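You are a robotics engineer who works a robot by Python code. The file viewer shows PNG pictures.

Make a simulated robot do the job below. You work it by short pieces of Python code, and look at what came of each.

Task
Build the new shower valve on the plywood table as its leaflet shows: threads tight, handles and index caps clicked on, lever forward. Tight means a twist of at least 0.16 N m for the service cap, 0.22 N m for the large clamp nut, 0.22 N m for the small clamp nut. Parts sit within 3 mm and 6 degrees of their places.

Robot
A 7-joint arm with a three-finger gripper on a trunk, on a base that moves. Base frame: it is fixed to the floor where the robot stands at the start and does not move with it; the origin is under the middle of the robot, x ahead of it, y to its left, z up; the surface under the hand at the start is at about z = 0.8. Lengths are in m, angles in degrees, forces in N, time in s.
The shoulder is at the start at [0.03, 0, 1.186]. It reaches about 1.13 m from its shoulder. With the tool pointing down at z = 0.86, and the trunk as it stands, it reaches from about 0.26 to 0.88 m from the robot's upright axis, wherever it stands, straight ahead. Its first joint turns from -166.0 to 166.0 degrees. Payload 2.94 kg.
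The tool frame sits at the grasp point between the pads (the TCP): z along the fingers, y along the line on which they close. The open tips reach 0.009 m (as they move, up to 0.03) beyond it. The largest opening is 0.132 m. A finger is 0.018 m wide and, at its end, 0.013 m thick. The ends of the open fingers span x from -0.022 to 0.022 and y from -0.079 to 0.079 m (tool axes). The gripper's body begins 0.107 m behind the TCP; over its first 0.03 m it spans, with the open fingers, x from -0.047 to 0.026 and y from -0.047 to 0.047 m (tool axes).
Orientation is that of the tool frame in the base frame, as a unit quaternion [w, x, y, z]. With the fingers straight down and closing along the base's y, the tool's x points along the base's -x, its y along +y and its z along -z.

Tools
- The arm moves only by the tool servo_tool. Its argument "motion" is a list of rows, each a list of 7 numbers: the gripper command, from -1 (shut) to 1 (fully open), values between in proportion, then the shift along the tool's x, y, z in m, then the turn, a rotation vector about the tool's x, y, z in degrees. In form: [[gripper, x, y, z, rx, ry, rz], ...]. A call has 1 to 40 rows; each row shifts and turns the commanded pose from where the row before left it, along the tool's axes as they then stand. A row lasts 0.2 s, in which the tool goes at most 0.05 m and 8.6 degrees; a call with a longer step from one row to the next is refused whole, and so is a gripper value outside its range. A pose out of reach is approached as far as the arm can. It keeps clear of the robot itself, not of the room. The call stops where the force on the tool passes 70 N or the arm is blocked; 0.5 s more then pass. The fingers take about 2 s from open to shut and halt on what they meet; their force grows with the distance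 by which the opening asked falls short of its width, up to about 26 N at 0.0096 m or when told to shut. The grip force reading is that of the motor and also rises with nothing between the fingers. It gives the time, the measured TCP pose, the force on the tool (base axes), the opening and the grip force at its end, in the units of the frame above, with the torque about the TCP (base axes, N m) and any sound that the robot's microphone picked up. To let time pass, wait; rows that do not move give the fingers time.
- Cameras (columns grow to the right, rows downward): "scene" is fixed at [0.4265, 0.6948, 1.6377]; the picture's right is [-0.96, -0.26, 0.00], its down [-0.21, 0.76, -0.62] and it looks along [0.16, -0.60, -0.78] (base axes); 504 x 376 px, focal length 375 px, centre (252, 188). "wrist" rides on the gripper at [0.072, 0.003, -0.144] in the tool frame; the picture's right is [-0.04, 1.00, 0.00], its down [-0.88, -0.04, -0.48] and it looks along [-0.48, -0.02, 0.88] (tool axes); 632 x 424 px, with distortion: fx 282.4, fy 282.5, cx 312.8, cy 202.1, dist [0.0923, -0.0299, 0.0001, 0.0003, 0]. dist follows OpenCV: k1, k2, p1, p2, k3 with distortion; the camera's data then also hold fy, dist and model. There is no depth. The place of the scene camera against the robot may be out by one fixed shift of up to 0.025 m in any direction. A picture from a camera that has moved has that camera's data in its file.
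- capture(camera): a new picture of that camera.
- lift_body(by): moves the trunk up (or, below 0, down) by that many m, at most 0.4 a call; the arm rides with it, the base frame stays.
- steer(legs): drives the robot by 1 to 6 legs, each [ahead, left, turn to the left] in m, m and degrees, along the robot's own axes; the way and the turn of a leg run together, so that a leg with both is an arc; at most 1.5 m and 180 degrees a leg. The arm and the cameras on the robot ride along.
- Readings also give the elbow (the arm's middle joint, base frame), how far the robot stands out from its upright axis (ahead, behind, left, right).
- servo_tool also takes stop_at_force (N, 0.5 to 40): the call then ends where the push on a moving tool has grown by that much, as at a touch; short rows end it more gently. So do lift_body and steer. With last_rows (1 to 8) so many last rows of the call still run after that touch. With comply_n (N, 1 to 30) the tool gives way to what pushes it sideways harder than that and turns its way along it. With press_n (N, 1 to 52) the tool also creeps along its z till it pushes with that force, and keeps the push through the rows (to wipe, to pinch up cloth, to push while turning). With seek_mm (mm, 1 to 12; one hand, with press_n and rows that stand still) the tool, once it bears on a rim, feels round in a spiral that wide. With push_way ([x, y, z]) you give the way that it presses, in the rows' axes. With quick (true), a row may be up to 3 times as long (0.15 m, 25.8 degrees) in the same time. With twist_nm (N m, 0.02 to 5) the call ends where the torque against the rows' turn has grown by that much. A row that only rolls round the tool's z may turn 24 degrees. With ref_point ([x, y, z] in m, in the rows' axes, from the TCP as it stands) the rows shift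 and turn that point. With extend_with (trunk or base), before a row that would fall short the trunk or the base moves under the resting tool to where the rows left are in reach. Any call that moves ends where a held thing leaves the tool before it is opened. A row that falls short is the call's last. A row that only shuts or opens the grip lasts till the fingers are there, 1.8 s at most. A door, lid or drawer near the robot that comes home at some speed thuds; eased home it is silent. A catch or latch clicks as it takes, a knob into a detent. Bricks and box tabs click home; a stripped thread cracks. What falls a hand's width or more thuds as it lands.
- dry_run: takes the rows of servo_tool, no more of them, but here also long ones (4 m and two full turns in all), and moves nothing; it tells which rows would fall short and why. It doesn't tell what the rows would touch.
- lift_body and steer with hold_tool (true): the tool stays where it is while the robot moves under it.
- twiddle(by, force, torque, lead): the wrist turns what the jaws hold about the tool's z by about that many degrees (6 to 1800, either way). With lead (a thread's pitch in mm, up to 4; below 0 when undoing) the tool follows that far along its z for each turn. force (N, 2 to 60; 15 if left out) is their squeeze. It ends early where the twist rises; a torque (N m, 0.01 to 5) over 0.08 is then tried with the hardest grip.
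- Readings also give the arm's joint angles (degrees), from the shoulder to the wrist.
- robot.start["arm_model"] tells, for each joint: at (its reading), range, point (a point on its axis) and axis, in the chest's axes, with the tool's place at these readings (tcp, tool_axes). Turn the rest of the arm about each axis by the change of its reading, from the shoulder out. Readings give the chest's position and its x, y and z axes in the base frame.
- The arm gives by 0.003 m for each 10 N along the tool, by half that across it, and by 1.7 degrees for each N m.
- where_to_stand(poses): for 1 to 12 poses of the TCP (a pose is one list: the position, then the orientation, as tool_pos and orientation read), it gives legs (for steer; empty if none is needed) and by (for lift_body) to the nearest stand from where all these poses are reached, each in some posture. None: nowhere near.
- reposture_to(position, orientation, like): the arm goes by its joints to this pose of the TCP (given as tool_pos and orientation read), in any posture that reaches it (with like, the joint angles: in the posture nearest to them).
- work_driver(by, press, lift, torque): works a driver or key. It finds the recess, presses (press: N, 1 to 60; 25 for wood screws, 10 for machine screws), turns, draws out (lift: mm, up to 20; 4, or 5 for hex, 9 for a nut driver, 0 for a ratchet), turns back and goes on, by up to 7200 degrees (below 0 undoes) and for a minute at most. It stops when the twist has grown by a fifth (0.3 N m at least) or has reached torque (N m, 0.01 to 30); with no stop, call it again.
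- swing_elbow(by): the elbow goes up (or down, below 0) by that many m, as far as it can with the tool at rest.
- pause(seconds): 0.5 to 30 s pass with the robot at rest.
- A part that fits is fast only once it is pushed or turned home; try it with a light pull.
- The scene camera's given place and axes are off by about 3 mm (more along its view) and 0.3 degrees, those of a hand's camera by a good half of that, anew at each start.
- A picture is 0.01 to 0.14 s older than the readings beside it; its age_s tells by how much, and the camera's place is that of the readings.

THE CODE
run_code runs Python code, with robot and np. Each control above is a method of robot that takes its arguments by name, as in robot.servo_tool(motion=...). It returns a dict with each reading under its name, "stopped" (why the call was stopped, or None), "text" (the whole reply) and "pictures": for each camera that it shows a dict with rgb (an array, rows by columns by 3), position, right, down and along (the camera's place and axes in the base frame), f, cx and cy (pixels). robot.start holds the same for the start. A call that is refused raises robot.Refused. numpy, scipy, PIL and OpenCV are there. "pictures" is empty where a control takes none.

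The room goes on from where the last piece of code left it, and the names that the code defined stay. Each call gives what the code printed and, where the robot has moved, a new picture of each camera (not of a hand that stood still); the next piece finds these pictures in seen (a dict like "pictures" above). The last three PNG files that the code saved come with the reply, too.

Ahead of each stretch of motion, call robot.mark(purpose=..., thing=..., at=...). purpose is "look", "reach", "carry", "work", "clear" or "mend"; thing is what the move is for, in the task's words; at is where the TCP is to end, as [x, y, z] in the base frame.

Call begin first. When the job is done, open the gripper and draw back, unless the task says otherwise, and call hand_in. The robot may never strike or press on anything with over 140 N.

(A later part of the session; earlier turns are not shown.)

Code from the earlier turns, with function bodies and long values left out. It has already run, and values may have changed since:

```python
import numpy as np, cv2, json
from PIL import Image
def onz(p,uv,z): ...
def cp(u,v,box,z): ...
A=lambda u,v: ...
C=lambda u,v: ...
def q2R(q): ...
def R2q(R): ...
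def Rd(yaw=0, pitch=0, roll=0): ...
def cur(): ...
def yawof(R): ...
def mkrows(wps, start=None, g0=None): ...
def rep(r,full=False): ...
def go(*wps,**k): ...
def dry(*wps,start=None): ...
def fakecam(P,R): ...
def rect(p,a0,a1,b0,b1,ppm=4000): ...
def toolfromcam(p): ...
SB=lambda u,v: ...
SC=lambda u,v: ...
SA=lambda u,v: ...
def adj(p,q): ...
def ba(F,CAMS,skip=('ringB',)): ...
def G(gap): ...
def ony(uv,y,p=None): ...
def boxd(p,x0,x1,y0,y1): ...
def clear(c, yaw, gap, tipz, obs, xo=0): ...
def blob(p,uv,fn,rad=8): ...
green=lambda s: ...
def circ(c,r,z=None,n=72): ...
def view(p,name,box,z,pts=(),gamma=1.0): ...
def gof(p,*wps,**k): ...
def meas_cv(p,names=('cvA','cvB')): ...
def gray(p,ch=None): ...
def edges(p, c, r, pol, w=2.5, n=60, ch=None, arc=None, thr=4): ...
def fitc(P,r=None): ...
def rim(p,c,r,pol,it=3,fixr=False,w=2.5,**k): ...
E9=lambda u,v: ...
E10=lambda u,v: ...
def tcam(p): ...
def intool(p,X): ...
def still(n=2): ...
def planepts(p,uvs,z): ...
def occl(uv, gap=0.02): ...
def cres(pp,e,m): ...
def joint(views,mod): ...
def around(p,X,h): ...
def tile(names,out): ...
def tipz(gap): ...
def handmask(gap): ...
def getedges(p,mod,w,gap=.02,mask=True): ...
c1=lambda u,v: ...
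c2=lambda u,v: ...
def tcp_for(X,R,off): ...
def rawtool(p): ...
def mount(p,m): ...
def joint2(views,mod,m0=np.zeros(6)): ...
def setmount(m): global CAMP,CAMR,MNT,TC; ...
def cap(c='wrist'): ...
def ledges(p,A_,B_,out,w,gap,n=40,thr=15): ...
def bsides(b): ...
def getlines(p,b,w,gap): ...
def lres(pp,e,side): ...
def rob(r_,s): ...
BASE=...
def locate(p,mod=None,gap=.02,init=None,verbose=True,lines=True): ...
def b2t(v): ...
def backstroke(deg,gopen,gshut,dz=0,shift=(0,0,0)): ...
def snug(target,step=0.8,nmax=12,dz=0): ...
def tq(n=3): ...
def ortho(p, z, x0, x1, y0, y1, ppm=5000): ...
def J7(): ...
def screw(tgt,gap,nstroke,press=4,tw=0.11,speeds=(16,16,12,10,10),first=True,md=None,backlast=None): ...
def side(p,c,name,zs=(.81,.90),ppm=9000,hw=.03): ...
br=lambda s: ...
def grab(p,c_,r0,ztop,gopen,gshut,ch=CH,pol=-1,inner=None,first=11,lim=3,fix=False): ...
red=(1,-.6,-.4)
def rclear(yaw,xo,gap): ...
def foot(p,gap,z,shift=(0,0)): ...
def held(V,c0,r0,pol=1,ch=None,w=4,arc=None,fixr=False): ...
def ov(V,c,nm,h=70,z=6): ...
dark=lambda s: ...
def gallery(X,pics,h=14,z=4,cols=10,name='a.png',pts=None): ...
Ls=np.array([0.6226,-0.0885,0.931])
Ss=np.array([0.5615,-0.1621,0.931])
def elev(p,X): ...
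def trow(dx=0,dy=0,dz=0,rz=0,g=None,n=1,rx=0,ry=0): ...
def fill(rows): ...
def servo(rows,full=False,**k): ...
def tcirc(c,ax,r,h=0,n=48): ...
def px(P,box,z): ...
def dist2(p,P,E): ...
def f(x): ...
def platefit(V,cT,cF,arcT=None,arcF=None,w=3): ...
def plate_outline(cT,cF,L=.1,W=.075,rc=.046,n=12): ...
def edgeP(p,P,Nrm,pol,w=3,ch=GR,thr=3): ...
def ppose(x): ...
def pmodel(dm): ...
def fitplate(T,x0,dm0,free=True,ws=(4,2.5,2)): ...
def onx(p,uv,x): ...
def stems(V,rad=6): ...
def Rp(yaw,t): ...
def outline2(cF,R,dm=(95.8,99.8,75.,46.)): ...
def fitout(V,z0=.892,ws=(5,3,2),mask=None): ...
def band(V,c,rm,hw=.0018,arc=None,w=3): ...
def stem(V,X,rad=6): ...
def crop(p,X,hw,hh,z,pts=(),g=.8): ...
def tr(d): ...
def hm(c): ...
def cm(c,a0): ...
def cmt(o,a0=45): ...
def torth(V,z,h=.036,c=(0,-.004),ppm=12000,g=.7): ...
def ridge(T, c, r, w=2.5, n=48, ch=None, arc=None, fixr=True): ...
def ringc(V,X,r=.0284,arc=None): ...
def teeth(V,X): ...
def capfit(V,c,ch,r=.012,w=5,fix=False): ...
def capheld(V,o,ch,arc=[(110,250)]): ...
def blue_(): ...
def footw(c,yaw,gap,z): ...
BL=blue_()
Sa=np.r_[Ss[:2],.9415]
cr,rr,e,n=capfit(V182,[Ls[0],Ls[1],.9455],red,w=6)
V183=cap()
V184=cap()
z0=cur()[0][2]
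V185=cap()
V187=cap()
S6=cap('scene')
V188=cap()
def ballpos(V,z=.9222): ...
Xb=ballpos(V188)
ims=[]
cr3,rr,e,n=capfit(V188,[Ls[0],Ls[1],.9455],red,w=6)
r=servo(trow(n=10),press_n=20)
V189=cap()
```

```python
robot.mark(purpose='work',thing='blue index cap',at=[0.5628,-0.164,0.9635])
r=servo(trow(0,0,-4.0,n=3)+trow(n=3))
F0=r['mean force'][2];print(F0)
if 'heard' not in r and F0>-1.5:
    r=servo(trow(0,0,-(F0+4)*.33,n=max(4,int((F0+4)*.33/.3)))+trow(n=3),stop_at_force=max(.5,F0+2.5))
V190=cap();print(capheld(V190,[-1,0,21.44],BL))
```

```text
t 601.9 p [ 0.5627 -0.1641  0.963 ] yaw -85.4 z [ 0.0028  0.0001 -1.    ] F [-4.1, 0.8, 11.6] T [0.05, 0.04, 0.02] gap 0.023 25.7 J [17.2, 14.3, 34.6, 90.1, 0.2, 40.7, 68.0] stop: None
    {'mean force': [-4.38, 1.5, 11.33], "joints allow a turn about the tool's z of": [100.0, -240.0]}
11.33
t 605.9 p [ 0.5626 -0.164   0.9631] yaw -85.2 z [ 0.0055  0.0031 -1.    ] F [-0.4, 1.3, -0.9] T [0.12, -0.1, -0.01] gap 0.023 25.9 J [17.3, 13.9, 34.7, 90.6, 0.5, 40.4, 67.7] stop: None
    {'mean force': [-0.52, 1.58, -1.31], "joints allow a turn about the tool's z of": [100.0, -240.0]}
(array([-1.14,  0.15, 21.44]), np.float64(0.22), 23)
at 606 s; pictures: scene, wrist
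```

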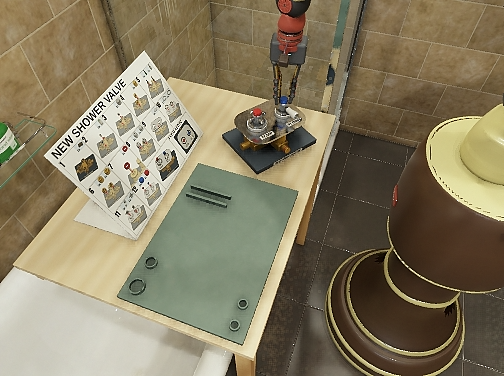

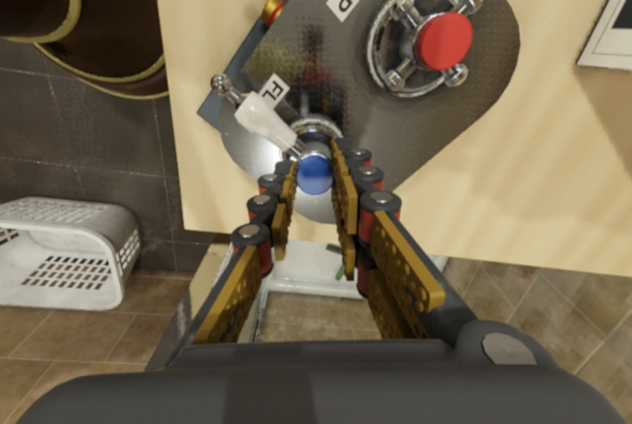

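```python
z0=cur()[0][2]
r=servo(trow(0,0,-.5,n=2)+trow(n=4))
ok='heard' not in r and cur()[0][2]-z0<.0006 and r['mean force'][2]<-1.5;print(ok)
if ok:
    robot.mark(purpose='clear',thing='blue index cap',at=[0.575,-0.15,1.07])
    r=servo(trow(g=G(.036))+trow(0,0,-16,n=1))
    if not r['stopped'] and r['finger_gap']>.031:
        V191=cap()
        r=gof(V191,([0.565,-0.161,1.02],Rd(-85),G(.07),.02),([0.575,-0.15,1.07],Rd(-85),1.0,.015),*still(3))
V192=cap();S6=cap('scene')
view(V192,'a.png',(200,0,480,220),4.5,gamma=.85)
view(S6,'b.png',around(S6,np.array([0.592,-0.1255,0.88]),55),9,gamma=.85)
```

```text
t 607.2 p [ 0.5626 -0.164   0.9631] yaw -85.2 z [ 0.0055  0.0031 -1.    ] F [-1.0, 2.6, -0.7] T [0.07, -0.09, 0.02] gap 0.023 26.3 J [17.3, 13.9, 34.7, 90.6, 0.5, 40.4, 67.6] stop: None
    {'mean force': [-1.03, 2.09, -1.35], "joints allow a turn about the tool's z of": [100.0, -240.0]}
False
at 607 s; pictures: scene, wrist, a.png, b.png
```

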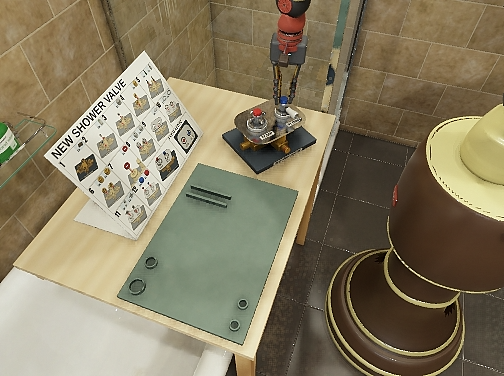

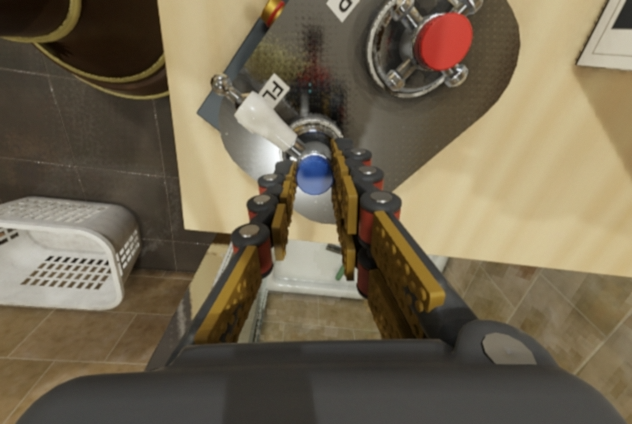

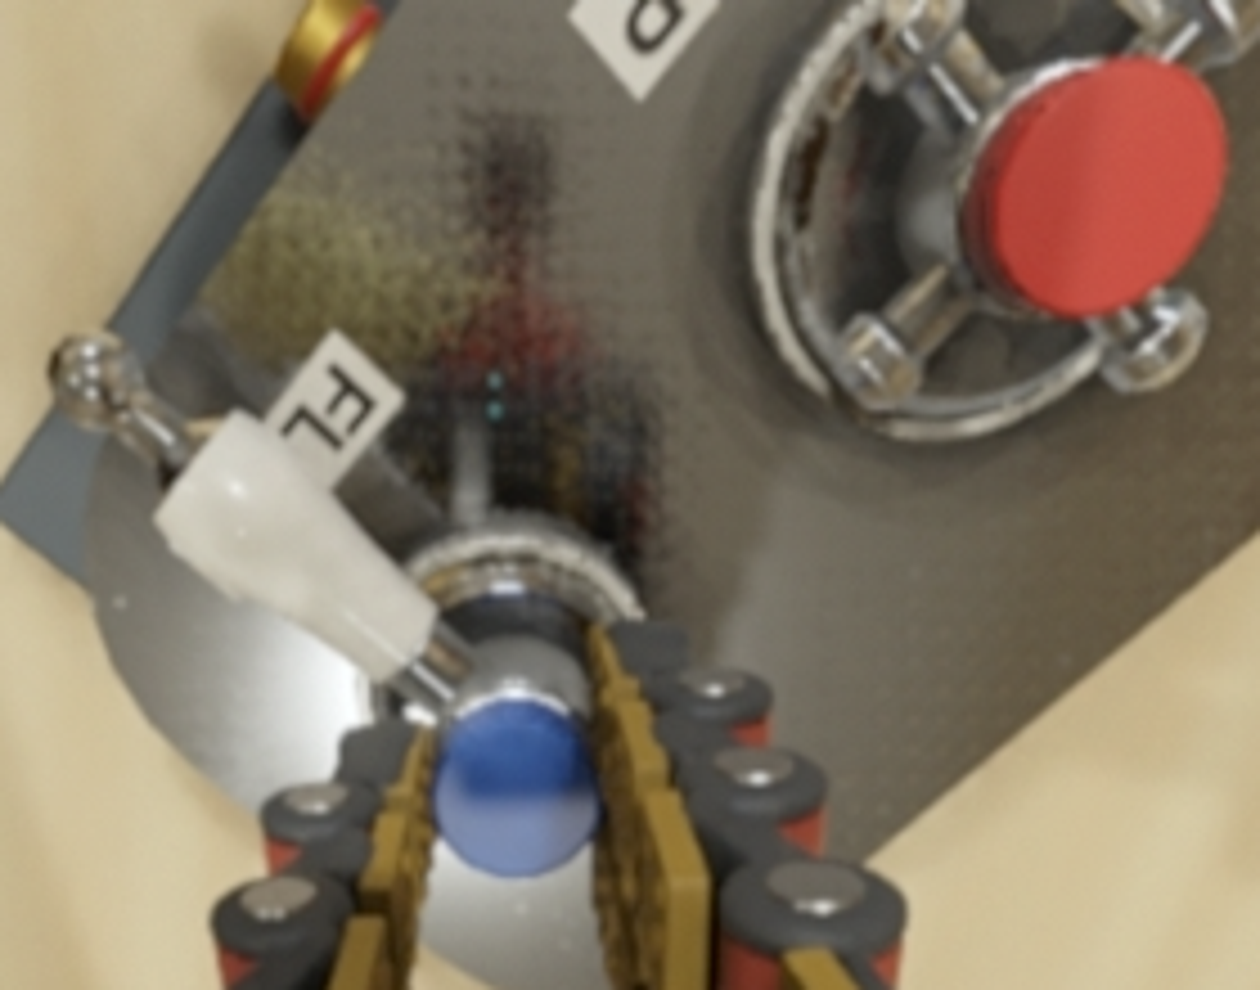

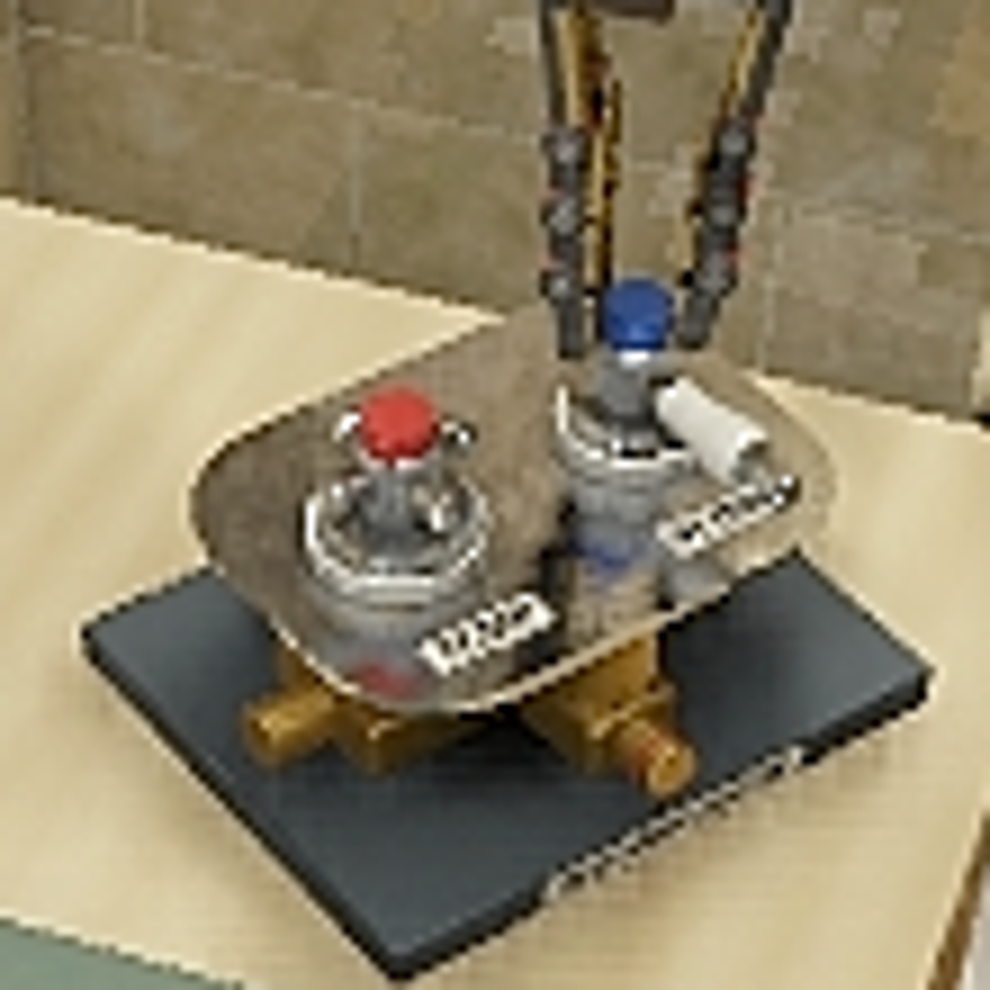

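```python
z0=cur()[0][2]
r=servo(trow(0,0,-1.0,n=4)+trow(n=4),stop_at_force=1.5)
f=r.get('mean force',r['wrist_force'])[2]
ok='heard' not in r and cur()[0][2]-z0<.0006;print(ok,f)
if ok:
    robot.mark(purpose='clear',thing='blue index cap',at=[0.575,-0.15,1.07])
    r=servo(trow(g=G(.036))+trow(0,0,-16,n=1))
    if not r['stopped'] and r['finger_gap']>.031:
        V191=cap()
        r=gof(V191,([0.565,-0.161,1.02],Rd(-85),G(.07),.02),([0.575,-0.15,1.07],Rd(-85),1.0,.015),*still(3))
V192=cap();S6=cap('scene')
view(V192,'a.png',(200,0,480,220),4.5,gamma=.85)
view(S6,'b.png',around(S6,np.array([0.592,-0.1255,0.88]),55),9,gamma=.85)
```

```text
t 608.4 p [ 0.5626 -0.1639  0.9631] yaw -85.2 z [ 0.0055  0.0031 -1.    ] F [-0.5, 2.0, -1.3] T [0.02, -0.1, 0.05] gap 0.023 26.2 J [17.2, 13.8, 34.7, 90.6, 0.4, 40.4, 67.7] stop: stopped in row 3: the force on the tool changed by as much as was asked; the commanded pose now lies on the row's line, as far along as the tool got
    {"joints allow a turn about the tool's z of": [100.0, -240.0], 'stopped in row 3': "the force on the tool changed by as much as was asked; the commanded pose now lies on the row's line, as far along as the tool got"}
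True -1.3
t 609.9 p [ 0.5605 -0.1623  0.9797] yaw -85.2 z [ 0.0042  0.0016 -1.    ] F [0.2, 0.0, 0.8] T [0.0, -0.03, -0.01] gap 0.036 0.0 J [17.2, 12.7, 34.0, 90.9, 0.3, 42.0, 67.8] stop: None
    {"joints allow a turn about the tool's z of": [100.0, -240.0]}
t 611.9 p [ 0.5784 -0.1508  1.0677] yaw -84.9 z [ 0.0001 -0.0028 -1.    ] F [-0.6, -0.1, 0.0] T [-0.02, 0.0, -0.02] gap 0.1321 0.0 J [15.5, 9.4, 28.8, 88.9, -0.1, 52.7, 69.5] stop: None
    {'mean force': [0.29, 0.0, 0.08], "joints allow a turn about the tool's z of": [100.0, -240.0]}
at 612 s; pictures: scene, wrist, a.png, b.png
```

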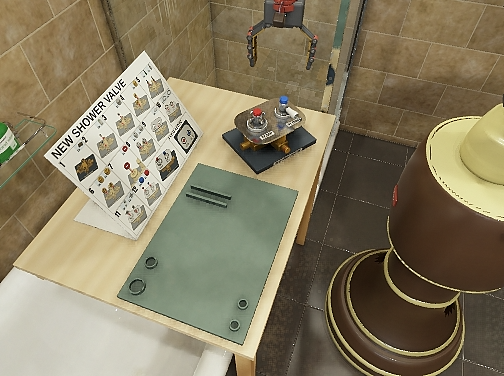

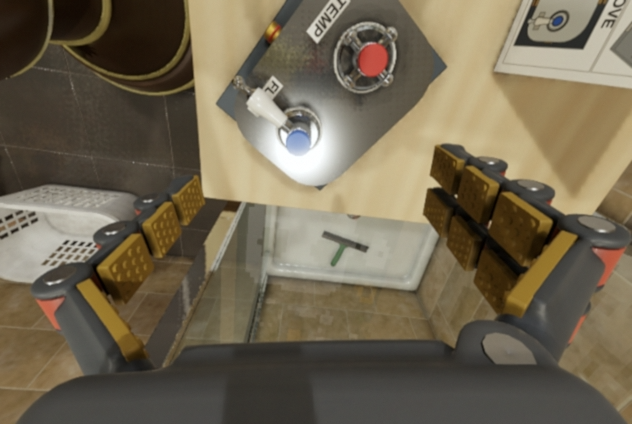

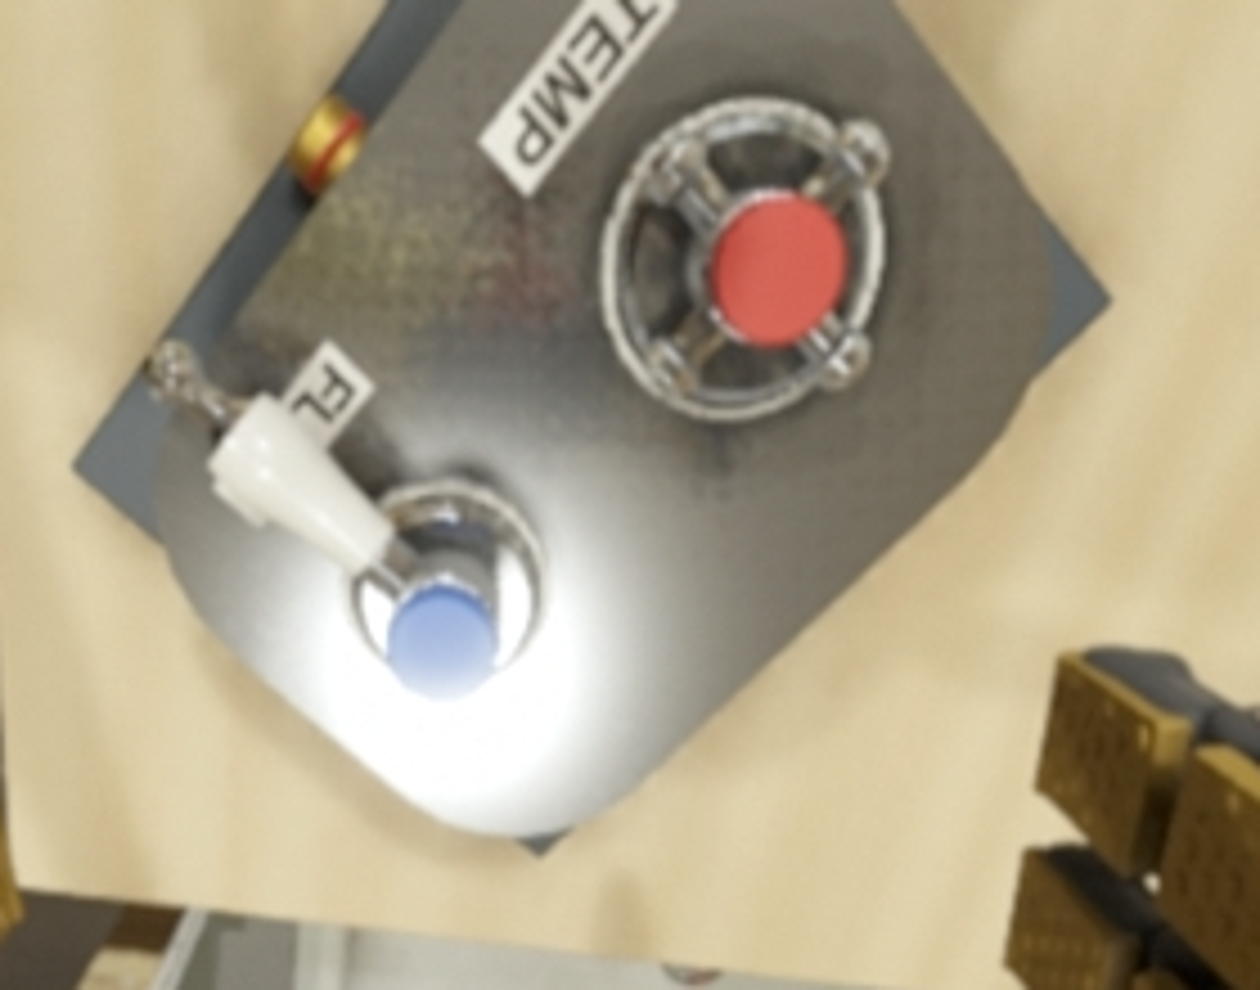

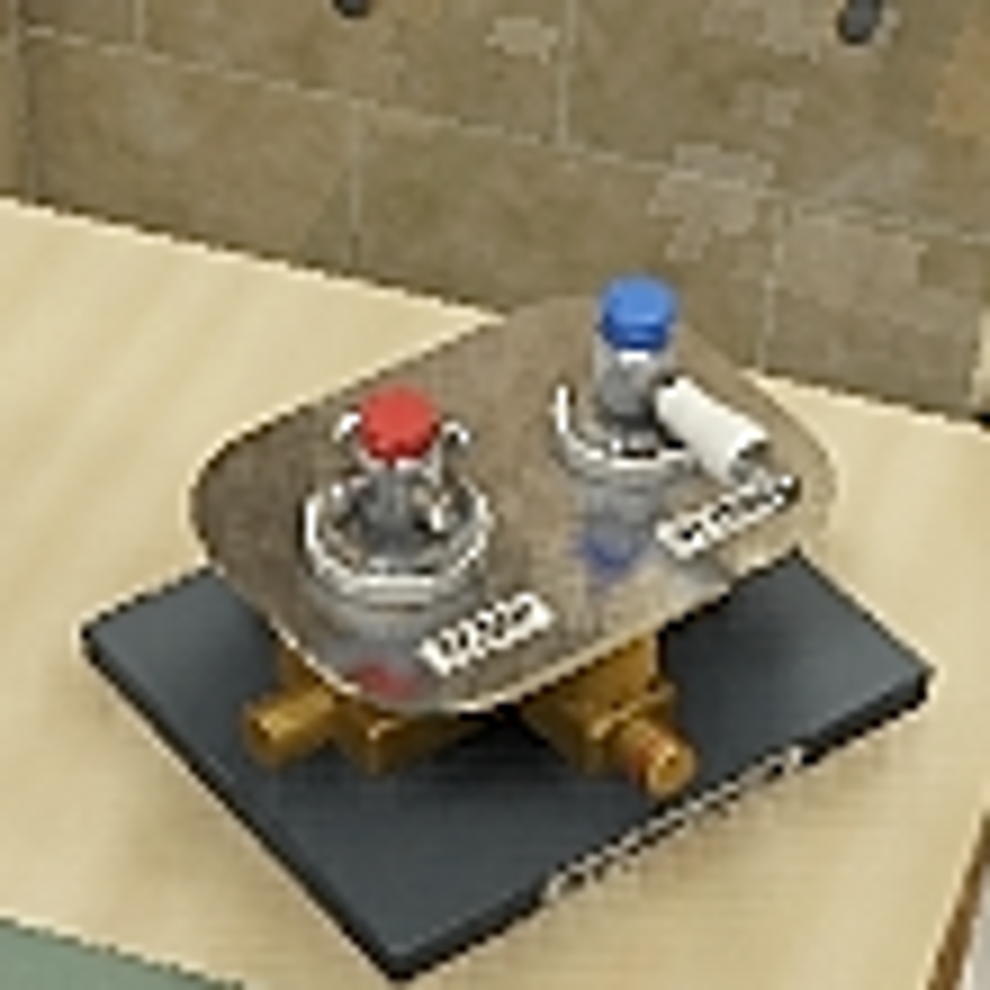

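```python
P_=lambda uv,z:onz(V192,px([uv],(200,0),4.5)[0],z)
cb=P_((442,650),.9455);crr=P_((781,269),.9455);ball=P_((172,370),.9222)
print('blue',cb,'red',crr,'ball',ball,'lever dir',np.degrees(np.arctan2(*(ball-cb)[1::-1])),'front',np.degrees(BASE[3])+90)
k=[P_(u,.9235) for u in ((675,160),(862,152),(845,360),(675,368))]
print('cross',np.degrees(np.arctan2(*(k[0]-k[2])[1::-1])),np.degrees(np.arctan2(*(k[1]-k[3])[1::-1])))
print('blue 191',capfit(V191,[Ss[0],Ss[1],.9455],BL,w=4)[:2],'red 191',capfit(V191,[Ls[0],Ls[1],.9455],red,w=5)[:2])
S0=robot.start['pictures']['scene']['rgb'];Image.fromarray(np.hstack([S0,S6['rgb']])).resize((2016,752),Image.BICUBIC).save('t.png')
```

```text
blue [ 0.5615 -0.162   0.9455] red [ 0.6228 -0.0877  0.9455] ball [ 0.5031 -0.113   0.9222] lever dir 139.95737539549654 front 140.41811129048102
cross 139.81879938877705 50.851981198792956
blue 191 (array([ 0.5617, -0.1626,  0.9455]), np.float64(0.011597182926375576)) red 191 (array([ 0.6232, -0.0889,  0.9455]), np.float64(0.011885806397067078))
at 612 s; pictures: none, as the robot has not moved
```

```python
Image.fromarray(np.hstack([S0,S6['rgb']])).resize((2016,752),Image.BICUBIC).save('final.png')
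```

```text
at 612 s; pictures: none, as the robot has not moved
```

```python
Image.fromarray(np.hstack([S0,S6['rgb']])).resize((1764,658),Image.BICUBIC).save('cmp2.png')
import os;print(os.path.abspath('cmp2.png'),os.path.getsize('cmp2.png'))
```

```text
/workdir/runs/start0/cmp2.png 1513860
at 612 s; pictures: cmp2.png
```

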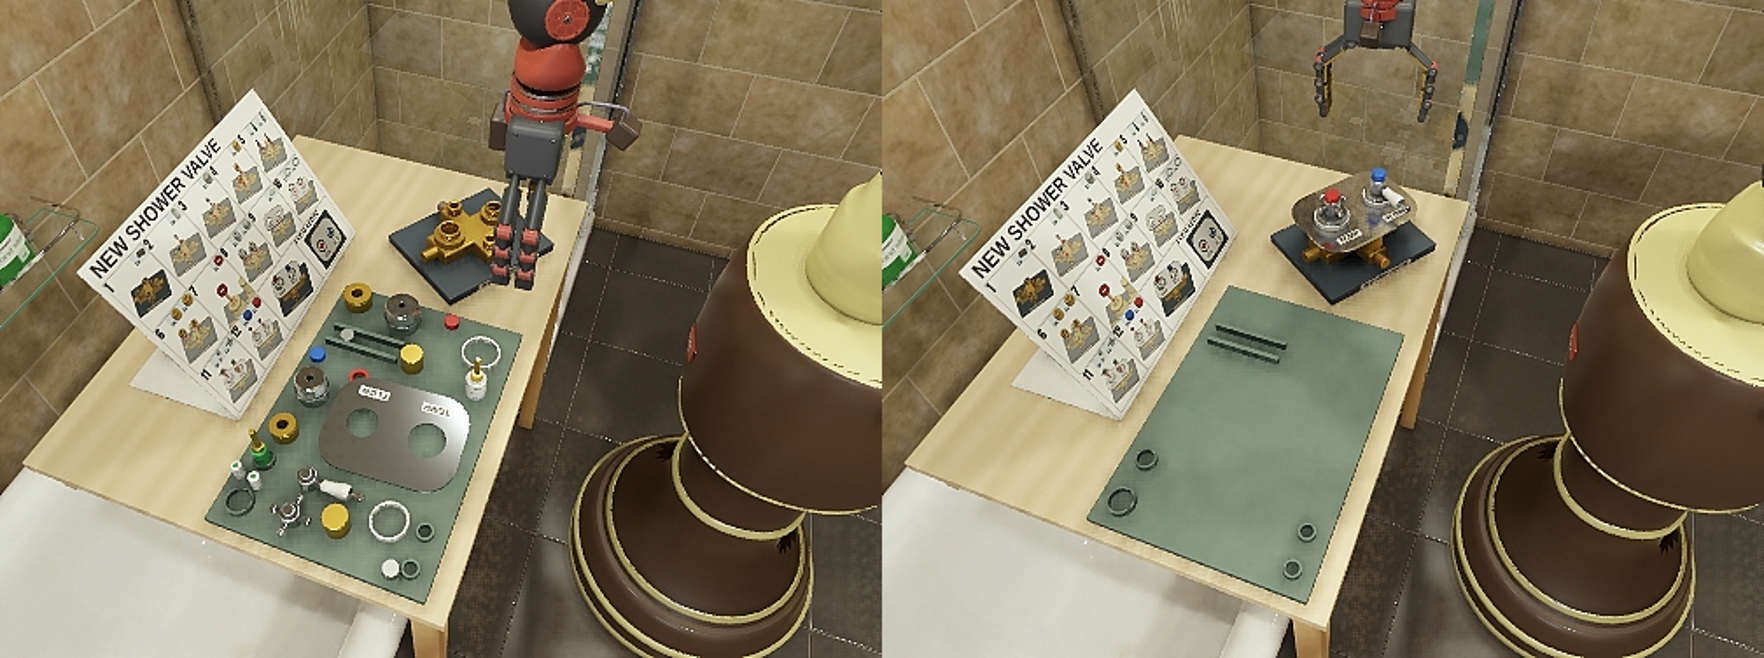

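Request:
hand_in()

```text
Handed in.
```

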